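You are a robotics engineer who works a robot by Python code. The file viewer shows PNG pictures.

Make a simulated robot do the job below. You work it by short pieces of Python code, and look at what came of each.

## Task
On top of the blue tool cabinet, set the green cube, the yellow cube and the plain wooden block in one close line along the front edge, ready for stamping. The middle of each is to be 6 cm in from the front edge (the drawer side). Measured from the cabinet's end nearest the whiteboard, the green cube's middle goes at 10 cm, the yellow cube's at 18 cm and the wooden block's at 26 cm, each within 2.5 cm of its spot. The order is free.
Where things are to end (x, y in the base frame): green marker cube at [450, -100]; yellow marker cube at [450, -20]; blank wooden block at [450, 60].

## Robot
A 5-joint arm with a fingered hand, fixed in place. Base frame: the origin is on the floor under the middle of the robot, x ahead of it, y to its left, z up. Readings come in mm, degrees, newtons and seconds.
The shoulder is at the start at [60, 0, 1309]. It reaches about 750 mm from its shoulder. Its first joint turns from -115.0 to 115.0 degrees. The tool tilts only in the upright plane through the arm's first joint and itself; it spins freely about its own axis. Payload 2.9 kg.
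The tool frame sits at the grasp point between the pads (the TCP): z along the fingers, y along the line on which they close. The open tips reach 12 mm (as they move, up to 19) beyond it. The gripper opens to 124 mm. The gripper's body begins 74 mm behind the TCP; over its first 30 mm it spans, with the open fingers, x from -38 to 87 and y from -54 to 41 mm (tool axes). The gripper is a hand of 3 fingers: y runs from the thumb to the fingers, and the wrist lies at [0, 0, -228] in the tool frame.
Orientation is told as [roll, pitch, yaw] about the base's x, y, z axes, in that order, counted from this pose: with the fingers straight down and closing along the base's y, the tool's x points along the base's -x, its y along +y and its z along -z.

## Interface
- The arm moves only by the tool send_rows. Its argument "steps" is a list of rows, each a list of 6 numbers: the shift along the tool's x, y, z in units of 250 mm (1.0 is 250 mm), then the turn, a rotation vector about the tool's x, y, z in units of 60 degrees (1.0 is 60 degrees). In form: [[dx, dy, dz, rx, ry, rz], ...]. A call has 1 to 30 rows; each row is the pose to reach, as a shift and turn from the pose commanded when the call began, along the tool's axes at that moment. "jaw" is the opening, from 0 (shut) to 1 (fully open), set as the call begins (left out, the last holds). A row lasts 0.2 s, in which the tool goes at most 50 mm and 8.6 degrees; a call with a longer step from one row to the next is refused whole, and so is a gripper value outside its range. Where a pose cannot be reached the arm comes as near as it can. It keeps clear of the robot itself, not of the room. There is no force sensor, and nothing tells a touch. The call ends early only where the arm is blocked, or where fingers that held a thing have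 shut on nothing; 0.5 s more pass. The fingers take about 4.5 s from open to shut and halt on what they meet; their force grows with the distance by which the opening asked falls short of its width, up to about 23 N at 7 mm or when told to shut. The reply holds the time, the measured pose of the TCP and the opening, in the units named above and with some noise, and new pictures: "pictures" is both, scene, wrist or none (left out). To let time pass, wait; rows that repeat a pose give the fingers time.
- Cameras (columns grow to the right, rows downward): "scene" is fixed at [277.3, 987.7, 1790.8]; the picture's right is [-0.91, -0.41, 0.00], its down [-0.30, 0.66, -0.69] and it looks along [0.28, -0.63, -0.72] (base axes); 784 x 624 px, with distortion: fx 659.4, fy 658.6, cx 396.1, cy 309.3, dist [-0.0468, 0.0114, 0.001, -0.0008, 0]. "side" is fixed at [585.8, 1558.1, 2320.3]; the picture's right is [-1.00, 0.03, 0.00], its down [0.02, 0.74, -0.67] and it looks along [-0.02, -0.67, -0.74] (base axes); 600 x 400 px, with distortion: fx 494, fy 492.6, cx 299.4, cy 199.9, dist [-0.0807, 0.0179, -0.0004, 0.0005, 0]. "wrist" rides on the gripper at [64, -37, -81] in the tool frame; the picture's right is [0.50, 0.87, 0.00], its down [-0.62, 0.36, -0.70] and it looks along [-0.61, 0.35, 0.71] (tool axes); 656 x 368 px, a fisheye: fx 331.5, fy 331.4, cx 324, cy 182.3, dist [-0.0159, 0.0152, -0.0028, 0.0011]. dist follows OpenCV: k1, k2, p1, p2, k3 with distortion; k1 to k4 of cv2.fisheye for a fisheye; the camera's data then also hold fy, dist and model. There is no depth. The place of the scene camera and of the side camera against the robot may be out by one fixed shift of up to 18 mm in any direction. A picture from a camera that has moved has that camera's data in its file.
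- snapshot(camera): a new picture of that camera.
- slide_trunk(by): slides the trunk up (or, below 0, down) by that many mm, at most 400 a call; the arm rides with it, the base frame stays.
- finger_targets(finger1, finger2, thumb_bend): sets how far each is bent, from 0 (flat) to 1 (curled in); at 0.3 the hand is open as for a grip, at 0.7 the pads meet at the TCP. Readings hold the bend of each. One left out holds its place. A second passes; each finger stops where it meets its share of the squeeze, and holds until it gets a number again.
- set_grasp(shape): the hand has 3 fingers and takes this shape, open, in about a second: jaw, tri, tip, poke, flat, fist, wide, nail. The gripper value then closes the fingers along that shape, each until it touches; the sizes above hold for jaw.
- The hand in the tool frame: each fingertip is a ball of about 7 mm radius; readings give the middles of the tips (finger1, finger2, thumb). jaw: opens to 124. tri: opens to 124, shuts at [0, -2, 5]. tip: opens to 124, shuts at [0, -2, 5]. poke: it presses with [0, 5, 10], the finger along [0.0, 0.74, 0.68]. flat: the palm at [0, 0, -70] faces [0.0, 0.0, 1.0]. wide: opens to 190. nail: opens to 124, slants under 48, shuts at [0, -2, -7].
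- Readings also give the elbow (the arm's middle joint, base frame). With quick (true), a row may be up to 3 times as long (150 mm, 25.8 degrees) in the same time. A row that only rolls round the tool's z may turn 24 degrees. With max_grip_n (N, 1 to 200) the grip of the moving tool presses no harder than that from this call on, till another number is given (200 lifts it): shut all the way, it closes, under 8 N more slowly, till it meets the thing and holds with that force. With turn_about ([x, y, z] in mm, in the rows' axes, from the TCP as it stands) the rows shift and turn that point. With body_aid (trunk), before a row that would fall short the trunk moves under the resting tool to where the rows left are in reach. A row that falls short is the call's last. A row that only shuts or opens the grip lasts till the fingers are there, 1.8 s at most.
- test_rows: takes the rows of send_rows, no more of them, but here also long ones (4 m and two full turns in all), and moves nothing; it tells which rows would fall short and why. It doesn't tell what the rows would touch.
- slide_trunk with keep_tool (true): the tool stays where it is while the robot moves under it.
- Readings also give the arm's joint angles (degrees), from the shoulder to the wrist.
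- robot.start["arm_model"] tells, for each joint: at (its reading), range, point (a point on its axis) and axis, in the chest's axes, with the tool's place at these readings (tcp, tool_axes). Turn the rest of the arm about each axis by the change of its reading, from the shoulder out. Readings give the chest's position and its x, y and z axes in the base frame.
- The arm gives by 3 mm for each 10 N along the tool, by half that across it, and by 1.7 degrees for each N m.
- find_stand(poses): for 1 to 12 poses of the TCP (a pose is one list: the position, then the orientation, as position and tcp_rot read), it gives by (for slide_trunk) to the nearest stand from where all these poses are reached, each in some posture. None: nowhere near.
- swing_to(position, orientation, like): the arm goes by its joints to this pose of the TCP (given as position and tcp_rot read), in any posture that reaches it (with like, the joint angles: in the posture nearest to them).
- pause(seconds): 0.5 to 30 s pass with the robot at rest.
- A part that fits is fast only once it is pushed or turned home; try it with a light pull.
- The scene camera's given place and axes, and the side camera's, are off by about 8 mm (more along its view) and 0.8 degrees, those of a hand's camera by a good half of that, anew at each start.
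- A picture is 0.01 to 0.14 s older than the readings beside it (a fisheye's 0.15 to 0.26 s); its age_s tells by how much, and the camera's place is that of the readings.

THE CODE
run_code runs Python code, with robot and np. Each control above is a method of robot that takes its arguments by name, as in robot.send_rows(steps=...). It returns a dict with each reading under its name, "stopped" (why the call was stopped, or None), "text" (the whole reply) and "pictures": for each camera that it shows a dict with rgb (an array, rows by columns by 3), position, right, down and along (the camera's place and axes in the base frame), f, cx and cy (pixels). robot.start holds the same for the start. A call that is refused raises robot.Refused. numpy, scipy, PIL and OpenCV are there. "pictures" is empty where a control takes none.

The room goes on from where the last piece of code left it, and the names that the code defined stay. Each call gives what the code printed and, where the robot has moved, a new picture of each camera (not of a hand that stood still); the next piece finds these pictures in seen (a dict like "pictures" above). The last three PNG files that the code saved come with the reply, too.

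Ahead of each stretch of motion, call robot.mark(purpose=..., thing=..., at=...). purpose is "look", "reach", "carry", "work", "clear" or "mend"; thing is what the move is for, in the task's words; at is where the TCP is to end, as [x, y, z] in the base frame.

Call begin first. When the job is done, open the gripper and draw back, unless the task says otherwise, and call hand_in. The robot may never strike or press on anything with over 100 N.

Request:
begin()

```text
The code runs in /workdir/runs/start0.
time: 0.0
position: [359.4, 21.3, 1142.2]
tcp_rot: [-0.1, 0.0, 0.0]
width: 123.9
shape: jaw
bend: [0.3, 0.3, 0.3]
fingertips: [[59.8, 33.6, 5.4], [-59.3, 33.9, 4.9], [0.0, -68.8, 4.9]]
joint angles: [-3.8, 27.5, 0.0, 124.5, 0.0, 28.0, -86.2]
elbow: [226.4, 15.2, 1554.6]
trunk travel left (down, up): [-850.0, 140.0]
chest position: [0.3, 0.7, 1308.6]
chest axes: [[1.0, 0.0, -0.0004], [0.0, 1.0, -0.0012], [0.0004, 0.0012, 1.0]]
at 0 s; pictures: scene, wrist, side
```

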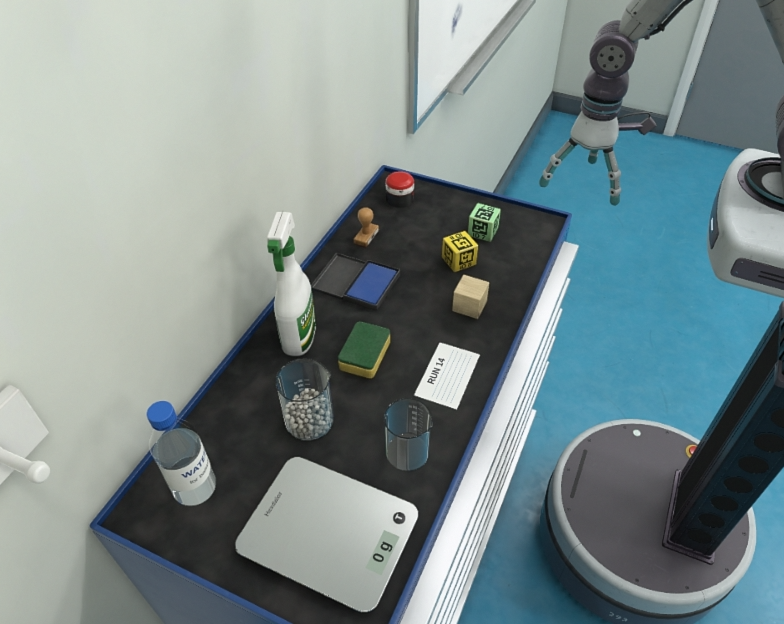

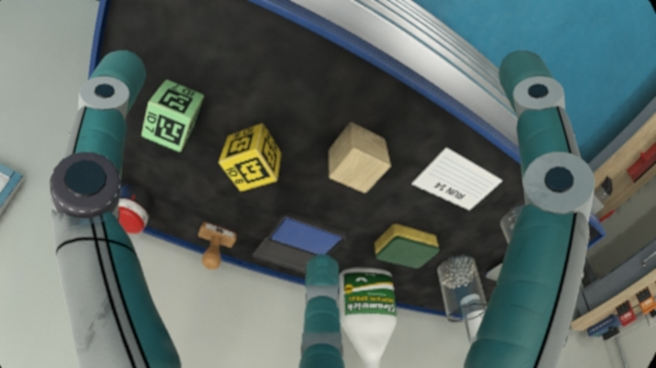

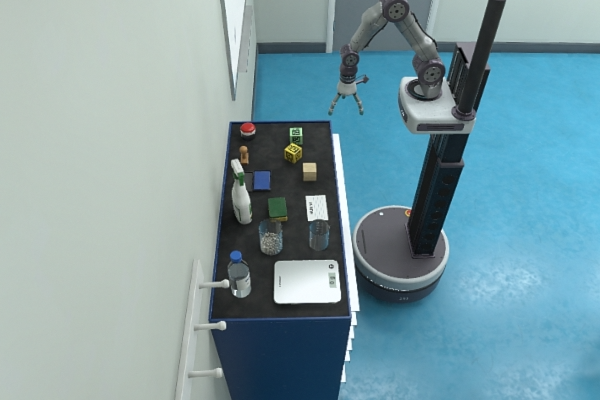

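```python
import numpy as np, cv2
from PIL import Image
s=robot.start
for k,v in s.items():
    if k not in('pictures',): print(k,v)
for c,p in s['pictures'].items():
    print(c,{k:(v if k!='rgb' else v.shape) for k,v in p.items()})
P0=s['pictures']
def crop(p,box,sc,name):
    im=Image.fromarray(np.asarray(p['rgb']).astype('uint8')).crop(box)
    im=im.resize((im.width*sc,im.height*sc),Image.BICUBIC); im.save(name)
crop(P0['scene'],(420,185,540,335),7,'a.png')
crop(P0['wrist'],(120,50,420,220),4,'b.png')
crop(P0['side'],(220,110,350,200),8,'c.png')
```

```text
stopped None
text time: 0.0
position: [359.4, 21.3, 1142.2]
tcp_rot: [-0.1, 0.0, 0.0]
width: 123.9
shape: jaw
bend: [0.3, 0.3, 0.3]
fingertips: [[59.8, 33.6, 5.4], [-59.3, 33.9, 4.9], [0.0, -68.8, 4.9]]
joint angles: [-3.8, 27.5, 0.0, 124.5, 0.0, 28.0, -86.2]
elbow: [226.4, 15.2, 1554.6]
trunk travel left (down, up): [-850.0, 140.0]
chest position: [0.3, 0.7, 1308.6]
chest axes: [[1.0, 0.0, -0.0004], [0.0, 1.0, -0.0012], [0.0004, 0.0012, 1.0]]
time 0.0
position [359.4, 21.3, 1142.2]
tcp_rot [-0.1, 0.0, 0.0]
width 123.9
shape jaw
bend [0.3, 0.3, 0.3]
fingertips [[59.8, 33.6, 5.4], [-59.3, 33.9, 4.9], [0.0, -68.8, 4.9]]
joint angles [-3.8, 27.5, 0.0, 124.5, 0.0, 28.0, -86.2]
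elbow [226.4, 15.2, 1554.6]
trunk travel left (down, up) [-850.0, 140.0]
chest position [0.3, 0.7, 1308.6]
chest axes [[1.0, 0.0, -0.0004], [0.0, 1.0, -0.0012], [0.0004, 0.0012, 1.0]]
arm_model {'at': [-3.81, 27.5, 0.0, 124.53, 0.0, 27.97, -86.18], 'range': [[-112.0, 112.0], [-18.0, 155.0], [0.0, 0.0], [2.0, 147.0], [0.0, 0.0], [-115.0, 115.0], [-172.0, 172.0]], 'point': [[59.5, -1.4, -99.9], [59.4, -1.5, 0.1], [100.0, 1.1, 78.3], [223.8, 9.1, 245.6], [286.8, 13.4, 197.2], [358.8, 18.3, 61.4], [358.9, 18.4, -8.6]], 'axis': [[0.0004, 0.0012, -1.0], [-0.0664, 0.9978, 0.0011], [0.0, 0.0, 0.0], [-0.0664, 0.9978, 0.0011], [0.0, 0.0, 0.0], [-0.0664, 0.9978, 0.0011], [0.0005, 0.0012, -1.0]], 'slides': [False, False, False, False, False, False, False], 'tcp': [358.9, 18.6, -166.8], 'tool_axes': [[-1.0, 0.0002, -0.0005], [0.0002, 1.0, 0.0012], [0.0005, 0.0012, -1.0]]}
scene {'position': array([ 277.3,  987.7, 1790.8]), 'right': array([-0.9122, -0.4098,  0.    ]), 'down': array([-0.2967,  0.6603, -0.6899]), 'along': array([ 0.2827, -0.6293, -0.7239]), 'f': 659.4, 'cx': 396.1, 'cy': 309.3, 'fy': 658.6, 'dist': array([-0.0468,  0.0114,  0.001 , -0.0008,  0.    ]), 'model': 'radial', 'age_s': 0.092, 'rgb': (624, 784, 3)}
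wrist {'position': array([ 295.4,  -15.8, 1222.6]), 'right': array([-4.985e-01,  8.668e-01, -2.000e-04]), 'down': array([0.6181, 0.3557, 0.701 ]), 'along': array([ 0.6078,  0.3493, -0.7132]), 'f': 331.5, 'cx': 324.0, 'cy': 182.3, 'fy': 331.4, 'dist': array([-0.0159,  0.0152, -0.0028,  0.0011]), 'model': 'fisheye', 'age_s': 0.218, 'rgb': (368, 656, 3)}
side {'position': array([ 585.8, 1558.1, 2320.3]), 'right': array([-0.9994,  0.0337,  0.    ]), 'down': array([ 0.0249,  0.7401, -0.672 ]), 'along': array([-0.0226, -0.6716, -0.7405]), 'f': 494.0, 'cx': 299.4, 'cy': 199.9, 'fy': 492.6, 'dist': array([-0.0807,  0.0179, -0.0004,  0.0005,  0.    ]), 'model': 'radial', 'age_s': 0.072, 'rgb': (400, 600, 3)}
at 0 s; pictures: a.png, b.png, c.png
```

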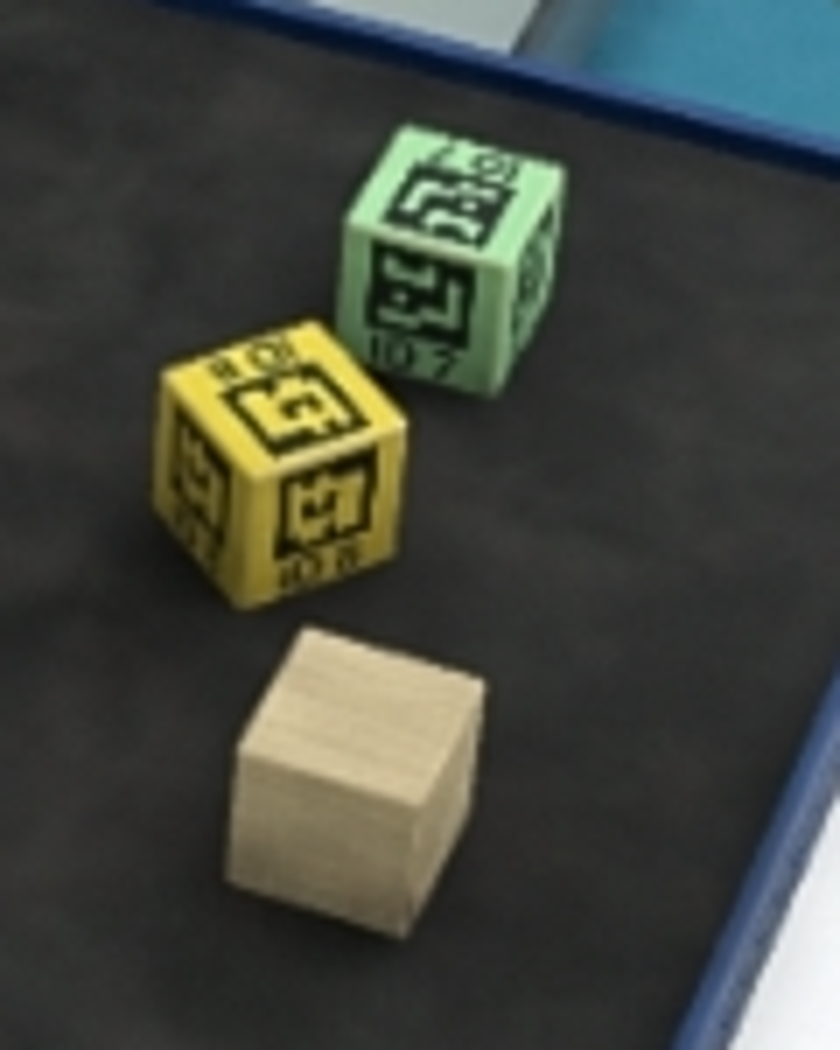

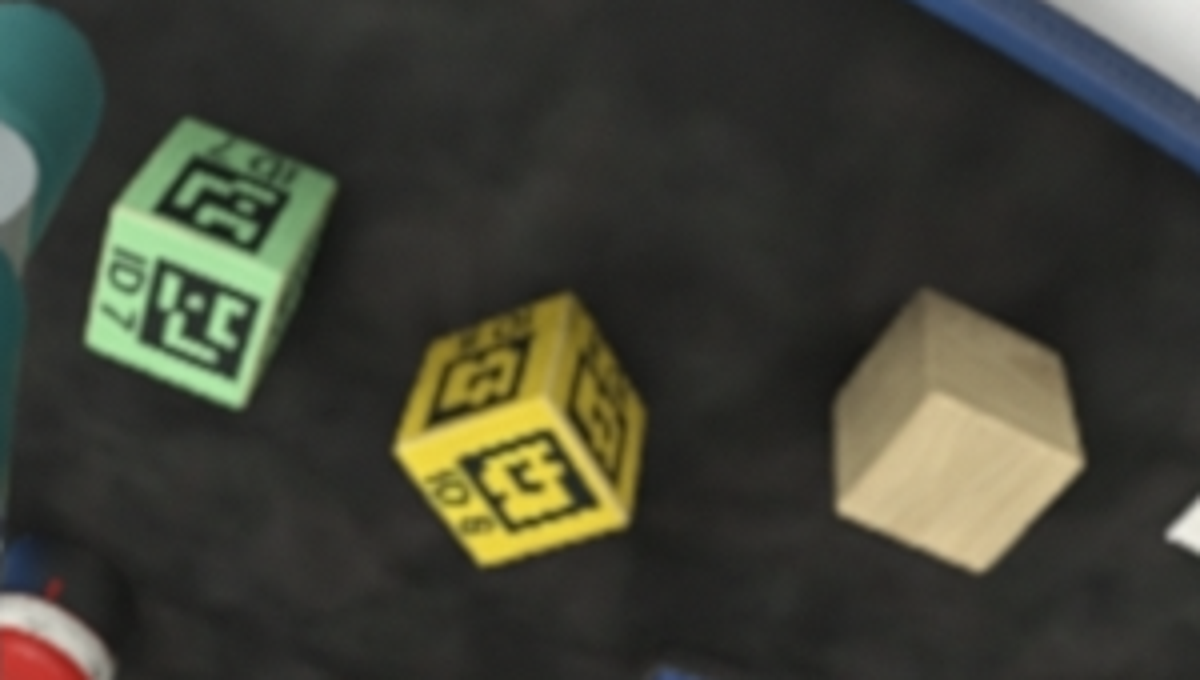

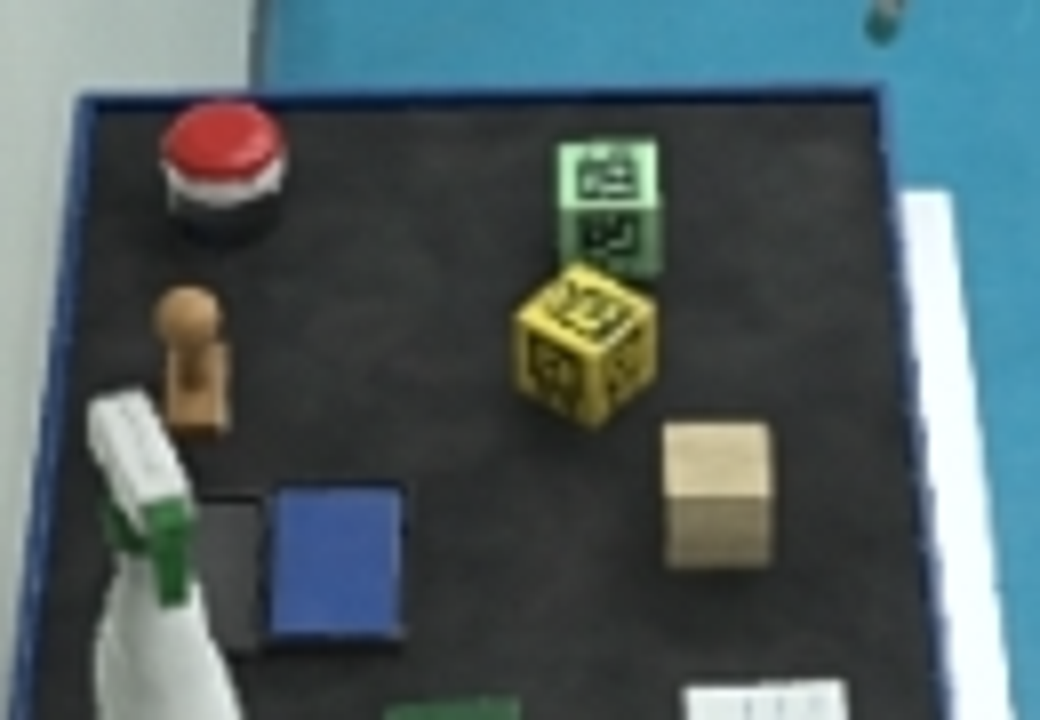

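```python
crop(P0['scene'],(525,100,665,240),7,'a.png')
crop(P0['side'],(315,60,385,130),12,'b.png')
crop(P0['wrist'],(0,0,656,368),2,'c.png')
```

```text
at 0 s; pictures: a.png, b.png, c.png
```

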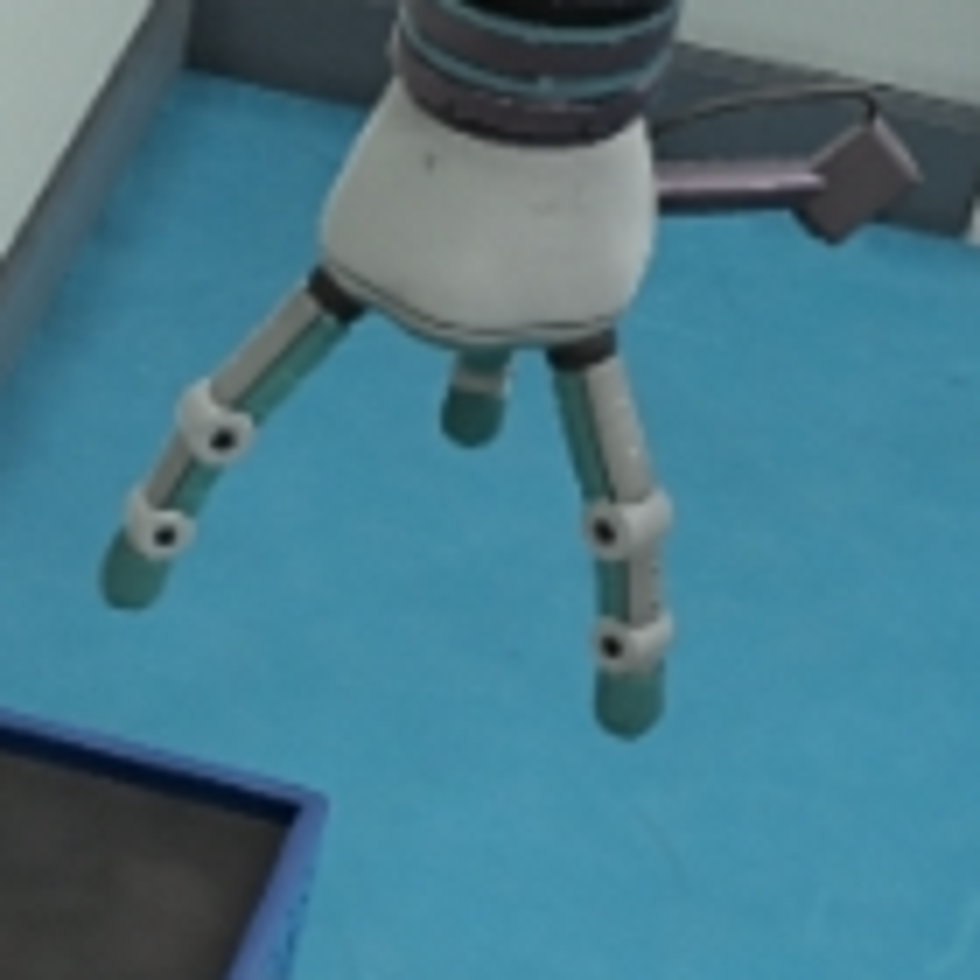

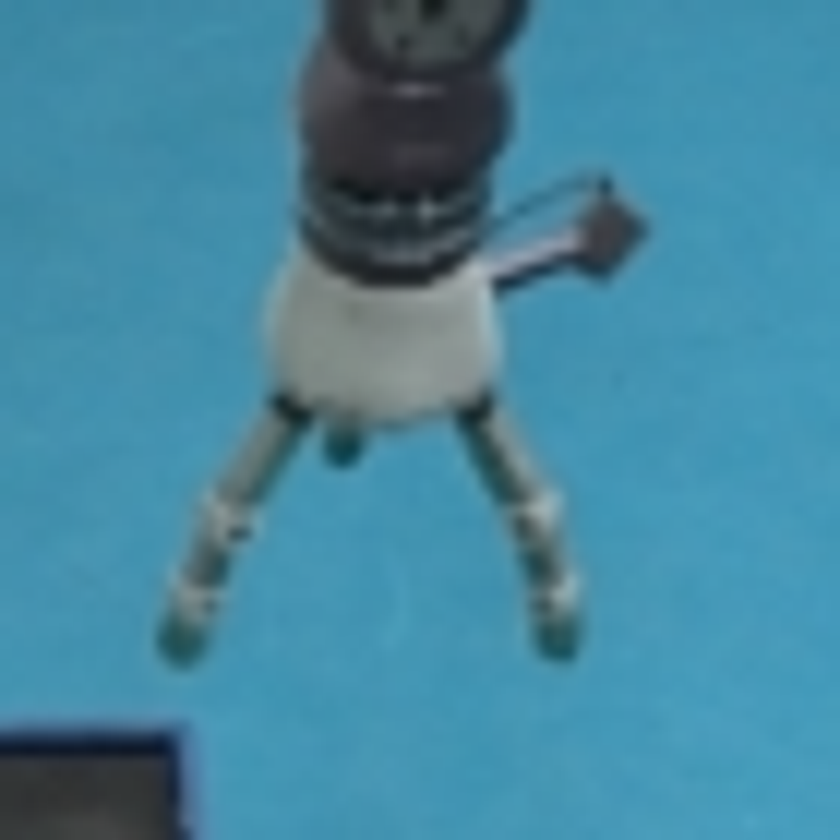

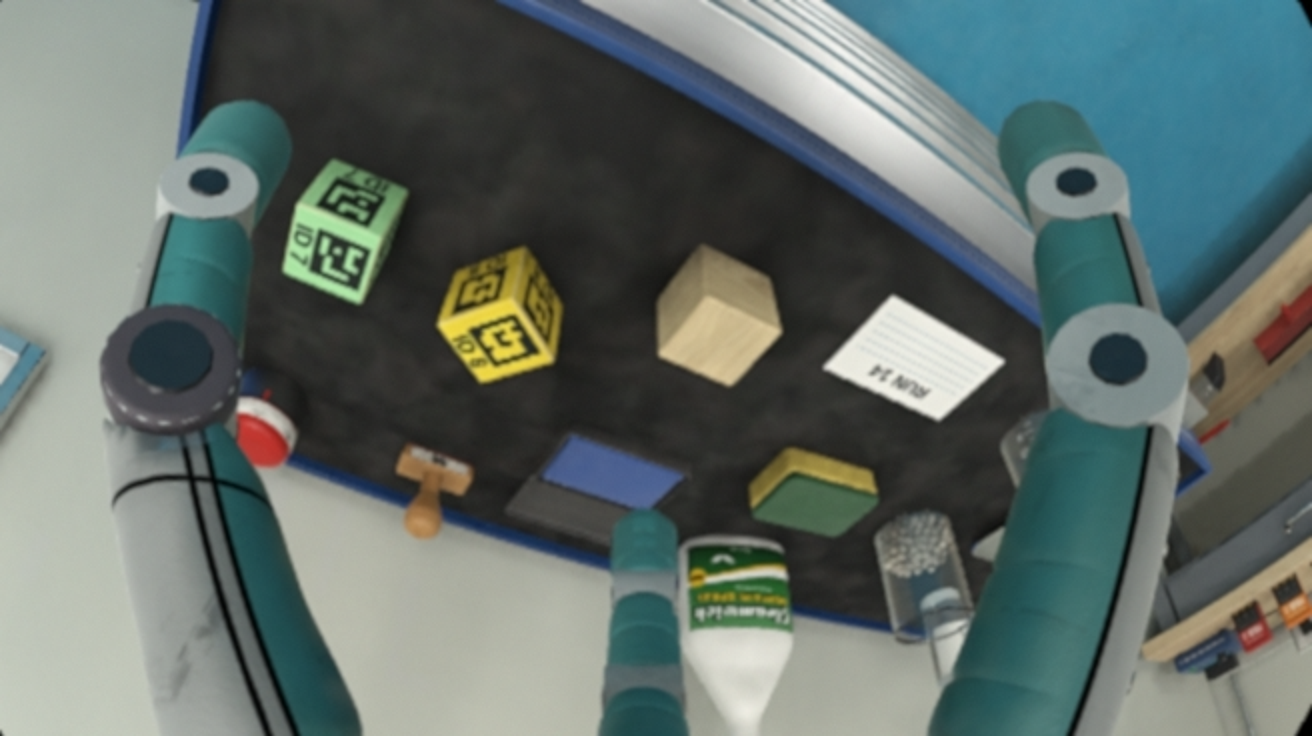

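```python
from scipy.spatial.transform import Rotation as Ro
from scipy.optimize import least_squares
R0=np.diag([-1.,1,-1])
def Rtool(rpy): return Ro.from_euler('xyz',rpy,degrees=True).as_matrix()@R0
def camR(p): 
    M=np.array([p['right'],p['down'],p['along']],float); U,_,V=np.linalg.svd(M); return U@V
def proj(p,X,d=np.zeros(6)):
    X=np.atleast_2d(np.asarray(X,float))
    c=(X-p['position'])@camR(p).T
    c=Ro.from_rotvec(np.radians(d[3:])).apply(c-d[:3])
    k=p['dist']
    if p['model']=='fisheye':
        r=np.hypot(c[:,0],c[:,1]); th=np.arctan2(r,c[:,2])
        td=th*(1+k[0]*th**2+k[1]*th**4+k[2]*th**6+k[3]*th**8)
        x=c[:,0]/r*td;y=c[:,1]/r*td
    else:
        a=c[:,0]/c[:,2];b=c[:,1]/c[:,2];r2=a*a+b*b
        g=1+k[0]*r2+k[1]*r2**2+k[4]*r2**3
        x=a*g+2*k[2]*a*b+k[3]*(r2+2*a*a);y=b*g+k[2]*(r2+2*b*b)+2*k[3]*a*b
    return np.c_[p['f']*x+p['cx'],p['fy']*y+p['cy']]
def px(o,sc,u,v): return np.array([o[0]+u/sc-.5,o[1]+v/sc-.5])
def corner(q,zt,sx,sy,top):
    x,y,a,sz=q; a=np.radians(a)
    return np.array([x+sz/2*(sx*np.cos(a)-sy*np.sin(a)),y+sz/2*(sx*np.sin(a)+sy*np.cos(a)),zt+sz*top])
obs=[] # cam name, pic, cube, (sx,sy,top), pixel
def add(cam,pic,o,sc,cube,L):
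    for k,uv in L.items(): obs.append((cam,pic,cube,k,px(o,sc,*uv)))
S=('scene',P0['scene'],(420,185),7);W=('wrist',P0['wrist'],(120,50),4);D=('side',P0['side'],(220,110),8)
add(*S,'g',{(1,-1,1):(403,124),(-1,-1,1):(568,162),(-1,1,1):(505,264),(1,1,1):(343,221),(-1,1,0):(495,399),(-1,-1,0):(556,296)})
add(*W,'g',{(-1,-1,1):(115,208),(-1,1,1):(280,270),(1,1,1):(243,410),(1,-1,1):(85,345),(-1,-1,0):(188,117),(-1,1,0):(338,180)})
add(*D,'g',{(1,-1,1):(558,142),(-1,-1,1):(657,139),(-1,1,1):(660,205),(1,1,1):(560,208),(-1,1,0):(660,273)})
add(*S,'w',{(1,-1,1):(305,627),(-1,-1,1):(488,680),(-1,1,1):(418,807),(1,1,1):(237,750),(1,1,0):(226,882),(-1,1,0):(404,940),(-1,-1,0):(472,812)})
add(*W,'w',{(-1,-1,1):(938,392),(-1,1,1):(1086,462),(1,1,1):(982,575),(1,-1,1):(836,512),(-1,-1,0):(925,287),(-1,1,0):(1060,352),(1,-1,0):(833,408)})
add(*D,'w',{(1,-1,1):(664,424),(-1,-1,1):(769,422),(-1,1,1):(774,495),(1,1,1):(666,497),(1,1,0):(667,568),(-1,1,0):(771,567)})
# yellow: angle ~ +40: corner(-1,-1) points to -y ; (-1,1) -> -x ; (1,1)-> +y ; (1,-1)-> +x
add(*S,'y',{(-1,-1,1):(315,318),(-1,1,1):(408,418),(1,1,1):(250,478),(1,-1,1):(160,372),(-1,1,0):(398,550),(1,1,0):(243,612),(1,-1,0):(154,500)})
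add(*W,'y',{(-1,-1,1):(395,447),(-1,1,1):(553,392),(1,1,1):(630,527),(1,-1,1):(483,569),(-1,-1,0):(432,343),(-1,1,0):(570,291),(1,1,0):(648,410)})
add(*D,'y',{(-1,-1,1):(578,261),(-1,1,1):(657,303),(1,1,1):(592,357),(1,-1,1):(514,314),(1,1,0):(592,430),(-1,1,0):(655,375),(1,-1,0):(516,385)})
def tips(r): return np.array(r['position'])+np.array(r['fingertips'])@Rtool(r['tcp_rot']).T
T=tips(s)
fix=[]
for X,uv in zip(T,[(629,708),(131,580),(471,418)]): fix.append(('scene',P0['scene'],X,px((525,100),7,*uv),0.7))
for X,uv in zip(T,[(556,640),(181,645),(343,447)]): fix.append(('side',P0['side'],X,px((315,60),12,*uv),0.7))
for X,uv in zip(T,[(1043,145),(645,540),(246,145)]): fix.append(('wrist',P0['wrist'],X,px((0,0),2,*uv),2.0))
cams=['scene','side','wrist']
def fit(init,verbose=True):
    names=list(init)
    x0=np.r_[np.zeros(18),900,50,50,50,np.concatenate([init[n] for n in names])]
    def un(x):
        sz=dict(zip('gyw',x[19:22]))
        return {c:x[6*i:6*i+6] for i,c in enumerate(cams)},x[18],{n:np.r_[x[22+3*i:25+3*i],sz[n[0]]] for i,n in enumerate(names)}
    def res(x):
        d,zt,Q=un(x);r=[]
        for cam,pic,cube,k,uv in obs: r+=list((proj(pic,corner(Q[cube],zt,*k),d[cam])[0]-uv)/0.6)
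        for cam,pic,X,uv,sg in fix: r+=list((proj(pic,X,d[cam])[0]-uv)/sg)
        for c in cams: r+=list(d[c]/(np.array([3,3,4,.4,.4,.4]) if c=='wrist' else np.array([10,10,13,.6,.6,.6])))
        return np.array(r)
    o=least_squares(res,x0)
    sd=np.sqrt(np.diag(np.linalg.inv(o.jac.T@o.jac)))
    d,zt,Q=un(o.x)
    if verbose:
        print('rms',np.sqrt(np.mean(o.fun**2)),'max',abs(o.fun).max());print(d,zt,Q,sep='\n');print(un(sd)[1:])
    return d,zt,Q
np.set_printoptions(precision=2,suppress=True)
dc,zt,Q=fit({'g':[540,-100,0],'y':[550,0,40],'w':[500,100,0]})
def back(cam,pic,uv,z):
    o=least_squares(lambda v:proj(pic,[v[0],v[1],z],dc[cam])[0]-uv,[500,0]);return o.x
for z in (zt,zt+12):
    print(back('scene',P0['scene'],px((525,100),7,328,797),z),back('scene',P0['scene'],np.array([384,166]),z),back('scene',P0['scene'],np.array([90,526]),z),back('side',P0['side'],px((220,110),8,886,85),z))
for uv in [(440,343),(480,354),(456,408),(415,395)]: print('card',back('scene',P0['scene'],np.array(uv),zt))
```

```text
rms 0.7062361282741629 max 2.646653688566782
{'scene': array([ 9.79, -0.47, -6.05,  0.37,  0.24, -0.09]), 'side': array([ 1.32, -3.07,  7.03,  0.46, -0.03,  0.41]), 'wrist': array([ 0.32,  1.36,  6.24, -0.3 , -0.13, -0.01])}
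891.5437396345662
{'g': array([546.95, -70.21,   0.4 ,  50.86]), 'y': array([560.82,  37.16,  50.79,  51.19]), 'w': array([497.83, 148.65,   0.02,  51.15])}
(np.float64(1.8775316943277987), {'g': array([1.48, 1.53, 0.5 , 0.41]), 'y': array([1.52, 1.34, 0.47, 0.39]), 'w': array([1.31, 1.32, 0.45, 0.39])})
[ 388.52 -206.48] [ 838.88 -201.23] [848.37 789.74] [ 386.28 -204.31]
[ 386.9  -190.64] [ 831.28 -185.45] [840.65 792.37] [ 387.95 -189.53]
card [513.94 257.23]
card [439.82 252.09]
card [437.7  377.33]
card [509.87 380.75]
at 0 s; pictures: none, as the robot has not moved
```

```python
poses=[[498,144,930,0,0,0],[558,33,930,0,0,-39],[547,-75,930,0,0,0],[450,55,930,0,0,0],[450,-105,930,0,0,0],[558,33,1000,0,0,-39],[450,-25,1050,0,0,0]]
print(robot.find_stand(poses=poses))
for uv in [(367,262),(400,269),(379,308),(345,297),(333,254)]: print('pad',back('scene',P0['scene'],np.array(uv),zt+8))
print('spray',back('scene',P0['scene'],np.array([298,342]),zt))
```

```text
{'stopped': None, 'text': 'by: None', 'by': None, 'pictures': {}}
pad [723.78 125.52]
pad [655.1  117.29]
pad [647.58 230.42]
pad [718.9  230.74]
pad [797.34 132.06]
spray [748.15 359.4 ]
at 0 s; pictures: scene, wrist, side
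```

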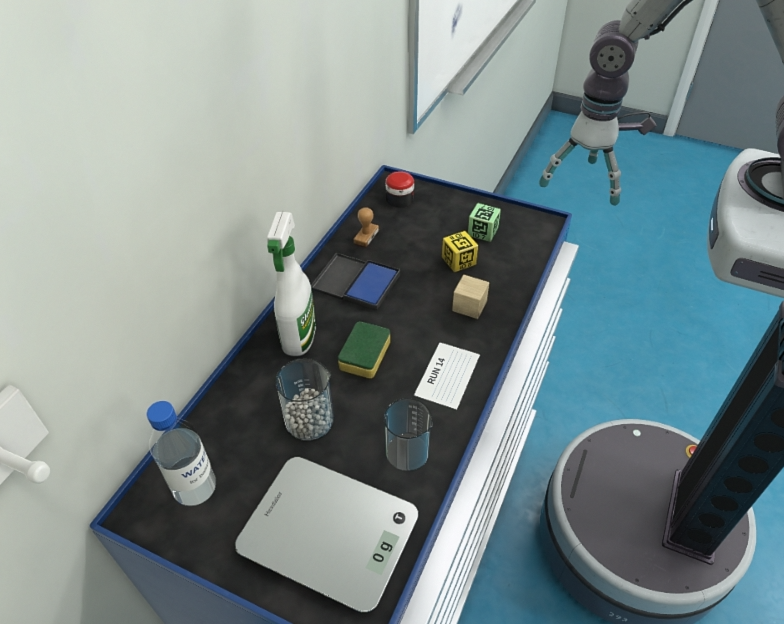

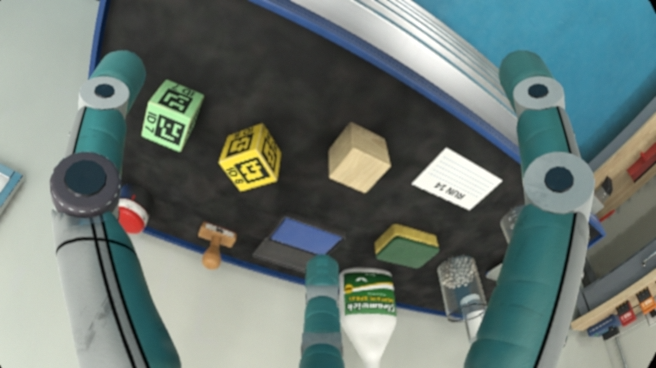

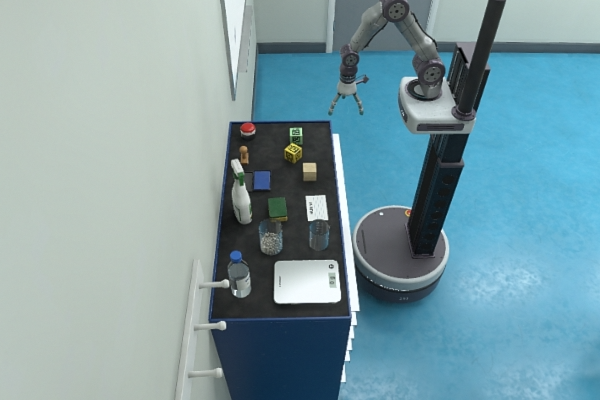

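```python
cmd={'p':np.array(s['position'],float),'yaw':0.0}
def row(p,yaw):
    R=Rtool([0,0,cmd['yaw']]);R2=Rtool([0,0,yaw])
    return list(map(float,np.r_[R.T@(np.array(p,float)-cmd['p'])/250,np.degrees(Ro.from_matrix(R.T@R2).as_rotvec())/60]))
for p in poses:
    print(p,robot.find_stand(poses=[p])['by'],robot.test_rows(steps=[row(p[:3],p[5])])['text'])
```

```text
[498, 144, 930, 0, 0, 0] -100.0 every row is in reach
fingertips at the last pose, as now bent (base frame): [[439.0, 177.0, 924.0], [557.0, 177.0, 924.0], [498.0, 74.0, 924.0]]
[558, 33, 930, 0, 0, -39] None every row is in reach
fingertips at the last pose, as now bent (base frame): [[534.0, 95.0, 924.0], [625.0, 21.0, 924.0], [515.0, -22.0, 924.0]]
[547, -75, 930, 0, 0, 0] -100.0 every row is in reach
fingertips at the last pose, as now bent (base frame): [[488.0, -42.0, 924.0], [606.0, -42.0, 924.0], [547.0, -145.0, 924.0]]
[450, 55, 930, 0, 0, 0] 0.0 every row is in reach
fingertips at the last pose, as now bent (base frame): [[391.0, 88.0, 924.0], [509.0, 88.0, 924.0], [450.0, -15.0, 924.0]]
[450, -105, 930, 0, 0, 0] -100.0 every row is in reach
fingertips at the last pose, as now bent (base frame): [[391.0, -72.0, 924.0], [509.0, -72.0, 924.0], [450.0, -175.0, 924.0]]
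[558, 33, 1000, 0, 0, -39] None every row is in reach
fingertips at the last pose, as now bent (base frame): [[534.0, 95.0, 994.0], [625.0, 21.0, 994.0], [515.0, -22.0, 994.0]]
[450, -25, 1050, 0, 0, 0] 0.0 every row is in reach
fingertips at the last pose, as now bent (base frame): [[391.0, 8.0, 1044.0], [509.0, 8.0, 1044.0], [450.0, -95.0, 1044.0]]
at 0 s; pictures: scene, wrist, side
```

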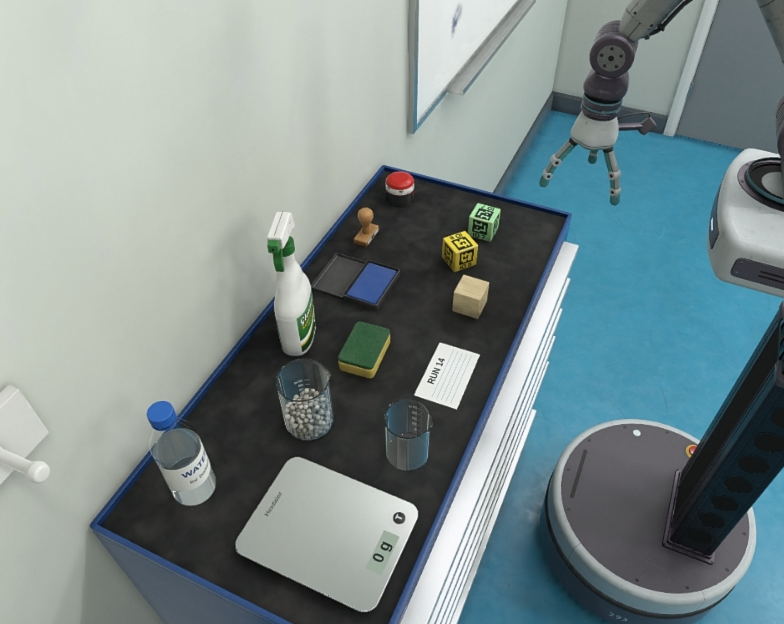

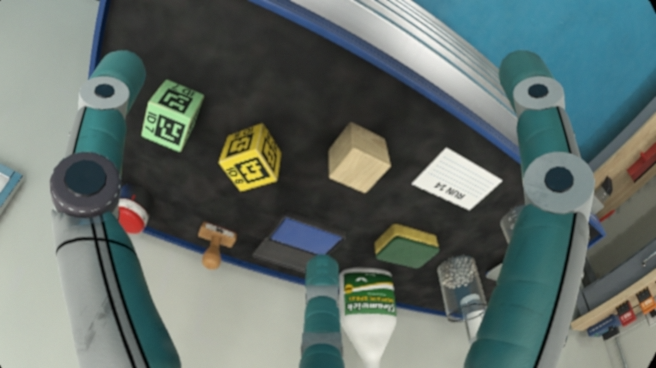

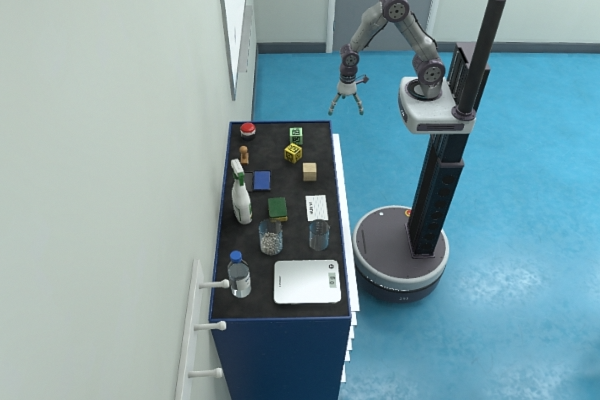

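```python
def path(pts,rad=30):
    pts=[np.array(p,float) for p in pts];out=[pts[0]]
    for a,b,c in zip(pts,pts[1:],pts[2:]):
        la=np.linalg.norm((b-a)[:3]);lc=np.linalg.norm((c-b)[:3])
        u=b+(a-b)*min(rad/la,.5);v=b+(c-b)*min(rad/lc,.5)
        for t in np.linspace(0,1,12): out.append((1-t)**2*u+2*t*(1-t)*b+t*t*v)
    out.append(pts[-1]);return np.array(out)
def go(wps,vmax=28,acc=9,rad=30,**kw):
    C=path([np.r_[cmd['p'],cmd['yaw']]]+wps,rad)
    dl=np.maximum(np.linalg.norm(np.diff(C[:,:3],axis=0),axis=1),abs(np.diff(C[:,3]))*vmax/7.5)
    L=np.r_[0,np.cumsum(dl+1e-9)];tot=L[-1]
    for n in range(1,31):
        i=np.arange(1,n+1);v=np.minimum(np.minimum(i*acc,(n-i+.45)*acc*.8),vmax)
        if v.sum()>=tot:break
    sN=np.cumsum(v)/v.sum()*tot
    Pp=np.array([np.interp(sN,L,C[:,k]) for k in range(4)]).T
    r=robot.send_rows(steps=[row(p[:3],p[3]) for p in Pp],**kw)
    cmd['p']=Pp[-1,:3].copy();cmd['yaw']=Pp[-1,3]
    show(r);return r
def show(r): print({k:r.get(k) for k in('stopped','time','position','tcp_rot','width','bend','fingertips','joint angles','chest position')},'cmd',cmd)
robot.mark(purpose='reach',thing='plain wooden block',at=[498,144,930])
r=robot.slide_trunk(by=-100);cmd['p'][2]-=100;show(r)
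r=go([[498,144,1025,0],[498,144,985,0]],jaw=0.76)
```

```text
{'stopped': None, 'time': 1.7, 'position': [361.2, 20.2, 1042.7], 'tcp_rot': [-0.1, 0.0, 0.0], 'width': 123.9, 'bend': [0.3, 0.3, 0.3], 'fingertips': [[59.8, 33.6, 5.4], [-59.3, 33.9, 4.9], [0.0, -68.8, 4.9]], 'joint angles': [-3.7, 27.5, 0.0, 124.5, 0.0, 28.0, -86.3], 'chest position': [1.0, 2.9, 1208.5]} cmd {'p': array([ 359.4,   21.3, 1042.2]), 'yaw': 0.0}
{'stopped': None, 'time': 5.0, 'position': [499.1, 142.0, 984.3], 'tcp_rot': [-0.1, 0.1, 0.0], 'width': 93.8, 'bend': [0.4, 0.4, 0.41], 'fingertips': [[45.6, 26.7, 5.3], [-46.0, 26.8, 4.7], [0.1, -53.2, 5.2]], 'joint angles': [-17.8, 58.1, 0.0, 72.8, 0.0, 49.2, -72.2], 'chest position': [1.3, 2.1, 1208.7]} cmd {'p': array([498., 144., 985.]), 'yaw': np.float64(0.0)}
at 5 s; pictures: scene, wrist, side
```

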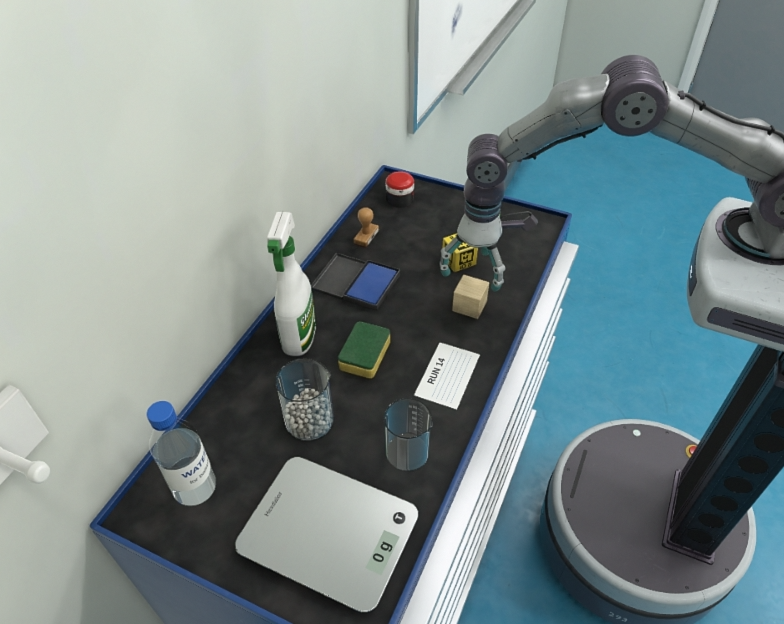

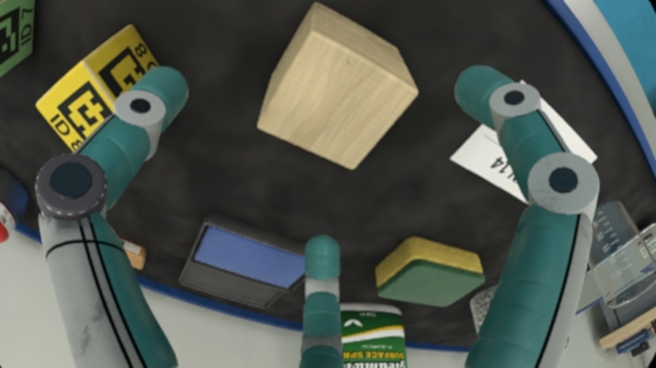

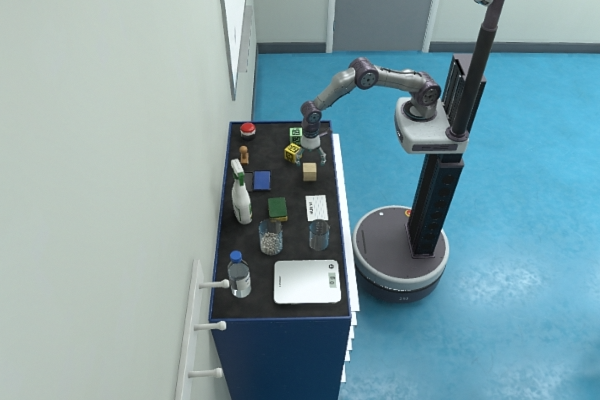

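```python
P1=dict(seen);r1=r
def overlay(cam,pic,box,sc,name,QQ,z=None,extra=None):
    im=np.array(Image.fromarray(np.asarray(pic['rgb']).astype('uint8')).crop(box).resize(((box[2]-box[0])*sc,(box[3]-box[1])*sc),Image.BICUBIC))
    X=[corner(q,zt if z is None else z,a,b,c) for q in QQ for a in(-1,1) for b in(-1,1) for c in(0,1)]
    if extra is not None: X+=list(extra)
    for uv in proj(pic,X,dc[cam]):
        u=(uv+.5-box[:2])*sc
        cv2.circle(im,(int(u[0]),int(u[1])),3,(255,0,0),-1)
    Image.fromarray(im).save(name)
overlay('wrist',P1['wrist'],(0,0,440,200),3,'a.png',Q.values(),extra=tips(r))
overlay('scene',P1['scene'],(420,205,540,335),7,'b.png',[Q['w']],extra=tips(r))
```

```text
at 5 s; pictures: a.png, b.png
```

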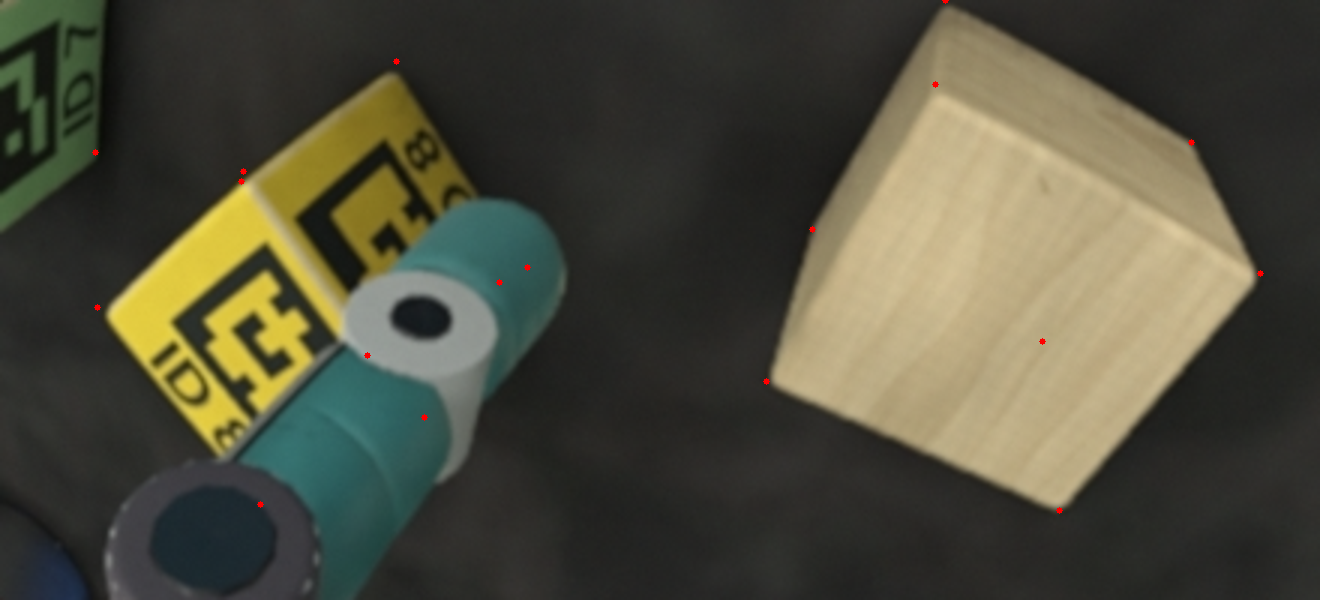

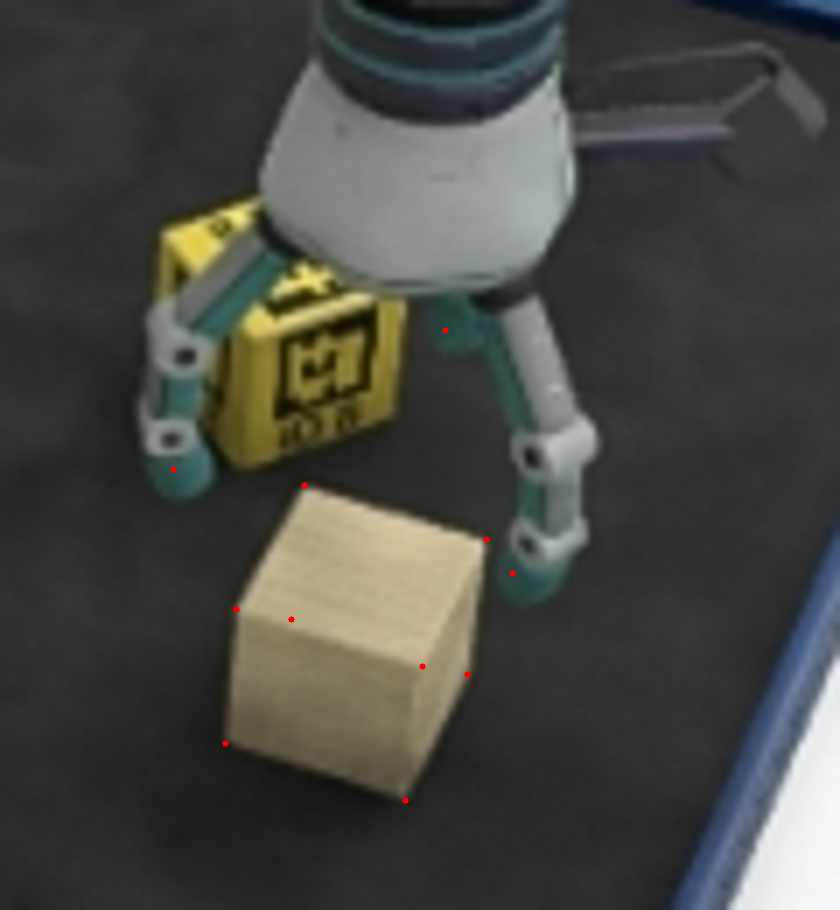

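```python
W=('wrist',P1['wrist'],(0,0),3)
add(*W,'w',{(-1,-1,1):(937,93),(-1,1,1):(1259,276),(1,1,1):(1059,514),(1,-1,1):(768,381),(-1,-1,0):(946,3),(-1,1,0):(1192,143)})
add(*W,'y',{(-1,-1,1):(103,314),(-1,1,1):(247,178),(-1,1,0):(396,68)})
add(*W,'g',{(1,1,0):(98,153)})
for X,uv in zip(tips(r1),[(530,574),(181,472),(455,328)]): fix.append(('scene',P1['scene'],X,px((420,205),7,*uv),0.7))
dc,zt,Q=fit({k:v[:3] for k,v in Q.items()})
```

```text
rms 0.7398687193003833 max 2.8979989104689237
{'scene': array([  7.61,  -1.54, -11.93,   0.44,   0.26,  -0.22]), 'side': array([ 1.92, -2.75,  0.18,  0.49,  0.03,  0.36]), 'wrist': array([ 0.22,  1.4 ,  6.33, -0.22, -0.1 , -0.03])}
890.4481025012327
{'g': array([548.33, -70.46,   0.43,  51.03]), 'y': array([562.75,  37.38,  51.08,  51.24]), 'w': array([499.1 , 149.29,  -0.04,  51.32])}
(np.float64(0.7267904214889889), {'g': array([0.74, 0.69, 0.43, 0.28]), 'y': array([0.57, 0.59, 0.33, 0.24]), 'w': array([0.46, 0.44, 0.22, 0.2 ])})
at 5 s; pictures: none, as the robot has not moved
```

```python
cmd['p']=np.array([499.3,142.4,984.7])
robot.mark(purpose='reach',thing='plain wooden block',at=[499,144,922])
r=go([[499,144,922,0]],vmax=20)
r=robot.send_rows(steps=[[0]*6],jaw=0.0,max_grip_n=12);show(r)
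```

```text
{'stopped': None, 'time': 6.5, 'position': [497.5, 145.0, 923.4], 'tcp_rot': [-0.1, 0.1, 0.0], 'width': 93.8, 'bend': [0.4, 0.4, 0.41], 'fingertips': [[45.6, 26.7, 5.3], [-46.0, 26.8, 4.7], [0.1, -53.2, 5.2]], 'joint angles': [-18.1, 66.6, 0.0, 70.8, 0.0, 42.6, -71.9], 'chest position': [1.5, 2.1, 1208.7]} cmd {'p': array([499., 144., 922.]), 'yaw': np.float64(0.0)}
{'stopped': None, 'time': 11.7, 'position': [497.5, 144.9, 923.5], 'tcp_rot': [-0.1, 0.1, 0.0], 'width': 55.7, 'bend': [0.52, 0.52, 0.51], 'fingertips': [[30.0, 16.6, 5.1], [-30.2, 17.7, 3.8], [0.6, -32.4, 3.1]], 'joint angles': [-18.1, 66.6, 0.0, 70.8, 0.0, 42.6, -71.9], 'chest position': [1.5, 2.2, 1208.7]} cmd {'p': array([499., 144., 922.]), 'yaw': np.float64(0.0)}
at 12 s; pictures: scene, wrist, side
```

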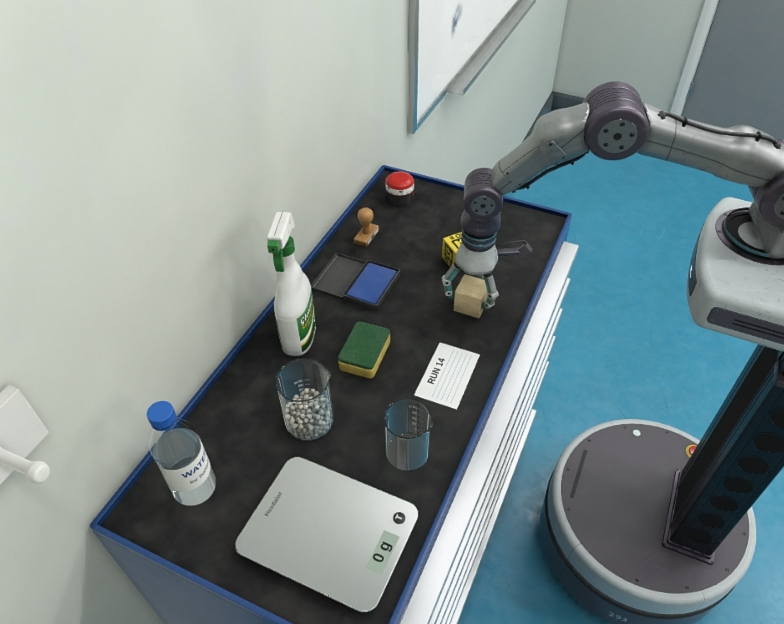

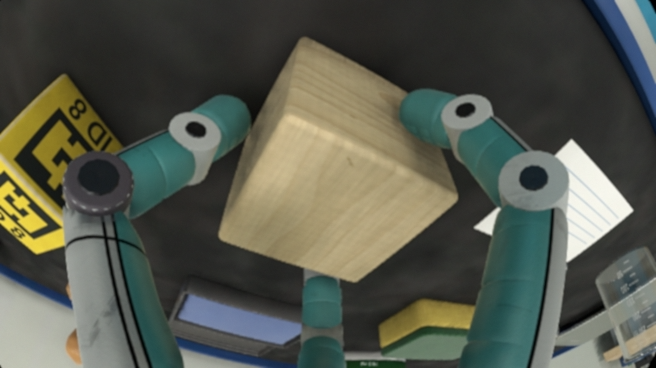

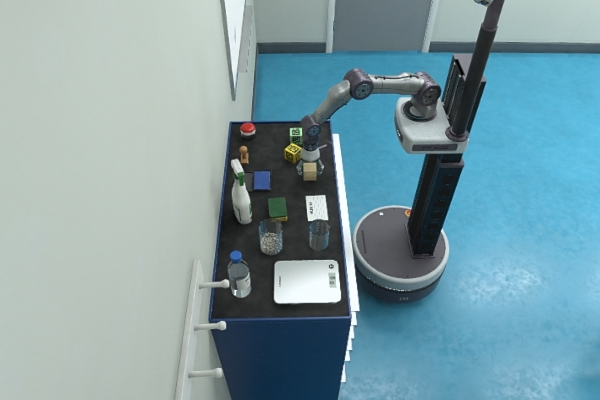

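```python
P2=dict(seen);r2=r
overlay('wrist',P2['wrist'],(160,20,500,300),3,'a.png',[Q['w']],extra=tips(r))
```

```text
at 12 s; pictures: a.png
```

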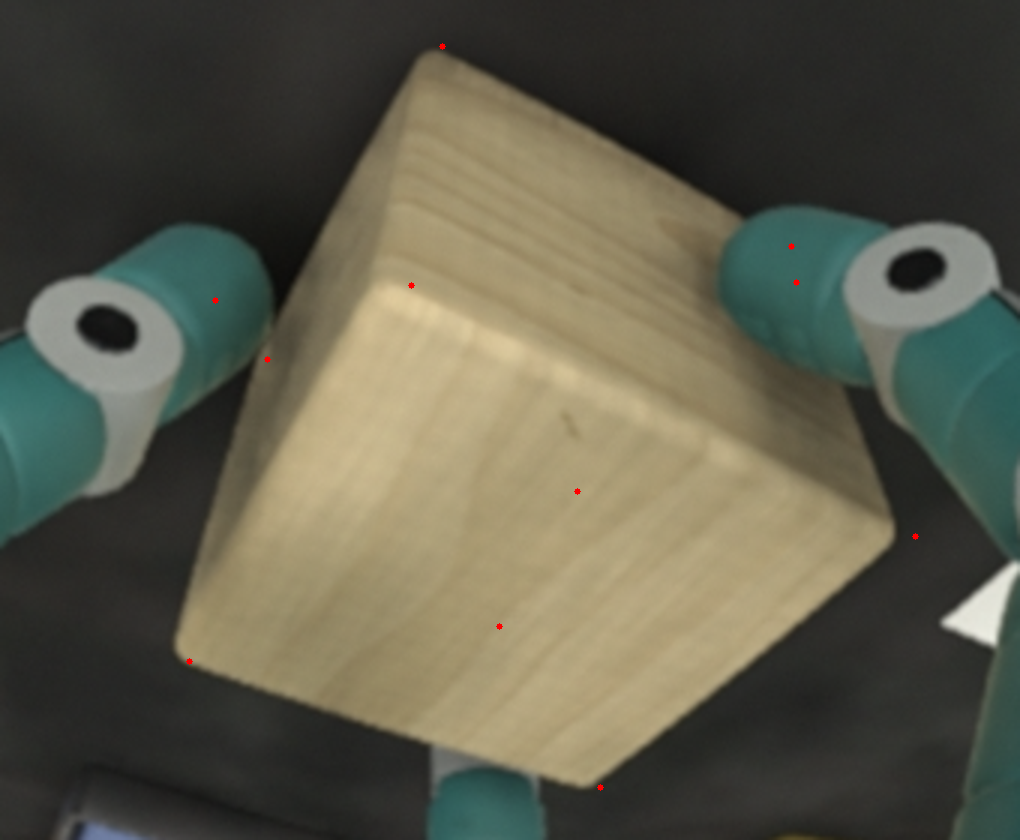

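```python
def fit6(pic,o,sc,L,q0,sz=51,cam='wrist'):
    K=np.array([[k[0],k[1],2*k[2]-1] for k in L])*sz/2;U=np.array([px(o,sc,*v) for v in L.values()])
    f=lambda x:(proj(pic,x[:3]+Ro.from_euler('xyz',x[3:],degrees=True).apply(K),dc[cam])-U).ravel()
    o_=least_squares(f,q0);return o_.x,np.sqrt(np.mean(o_.fun**2))
print(fit6(P2['wrist'],(160,20),3,{(-1,-1,1):(383,277),(-1,1,1):(902,530),(1,1,1):(590,792),(1,-1,1):(170,656),(-1,-1,0):(430,43)},[499,149,916,0,0,0]))
print(tips(r2))
```

```text
(array([498.95, 147.36, 916.98,   0.71,  -0.32,   0.26]), np.float64(0.5986722487041494))
[[467.49 161.49 918.42]
 [527.69 162.59 919.62]
 [496.89 112.49 920.46]]
at 12 s; pictures: none, as the robot has not moved
```

```python
r=robot.finger_targets(finger1=0.58,finger2=0.58,thumb_bend=0.55);show(r)
```

```text
{'stopped': None, 'time': 14.7, 'position': [497.6, 144.9, 923.5], 'tcp_rot': [-0.1, 0.1, 0.0], 'width': 42.2, 'bend': [0.51, 0.51, 0.55], 'fingertips': [[30.5, 18.7, 5.0], [-31.4, 18.2, 4.2], [0.2, -29.8, 4.4]], 'joint angles': [-18.1, 66.6, 0.0, 70.8, 0.0, 42.6, -71.9], 'chest position': [1.5, 2.1, 1208.7]} cmd {'p': array([499., 144., 922.]), 'yaw': np.float64(0.0)}
at 15 s; pictures: scene, wrist, side
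```

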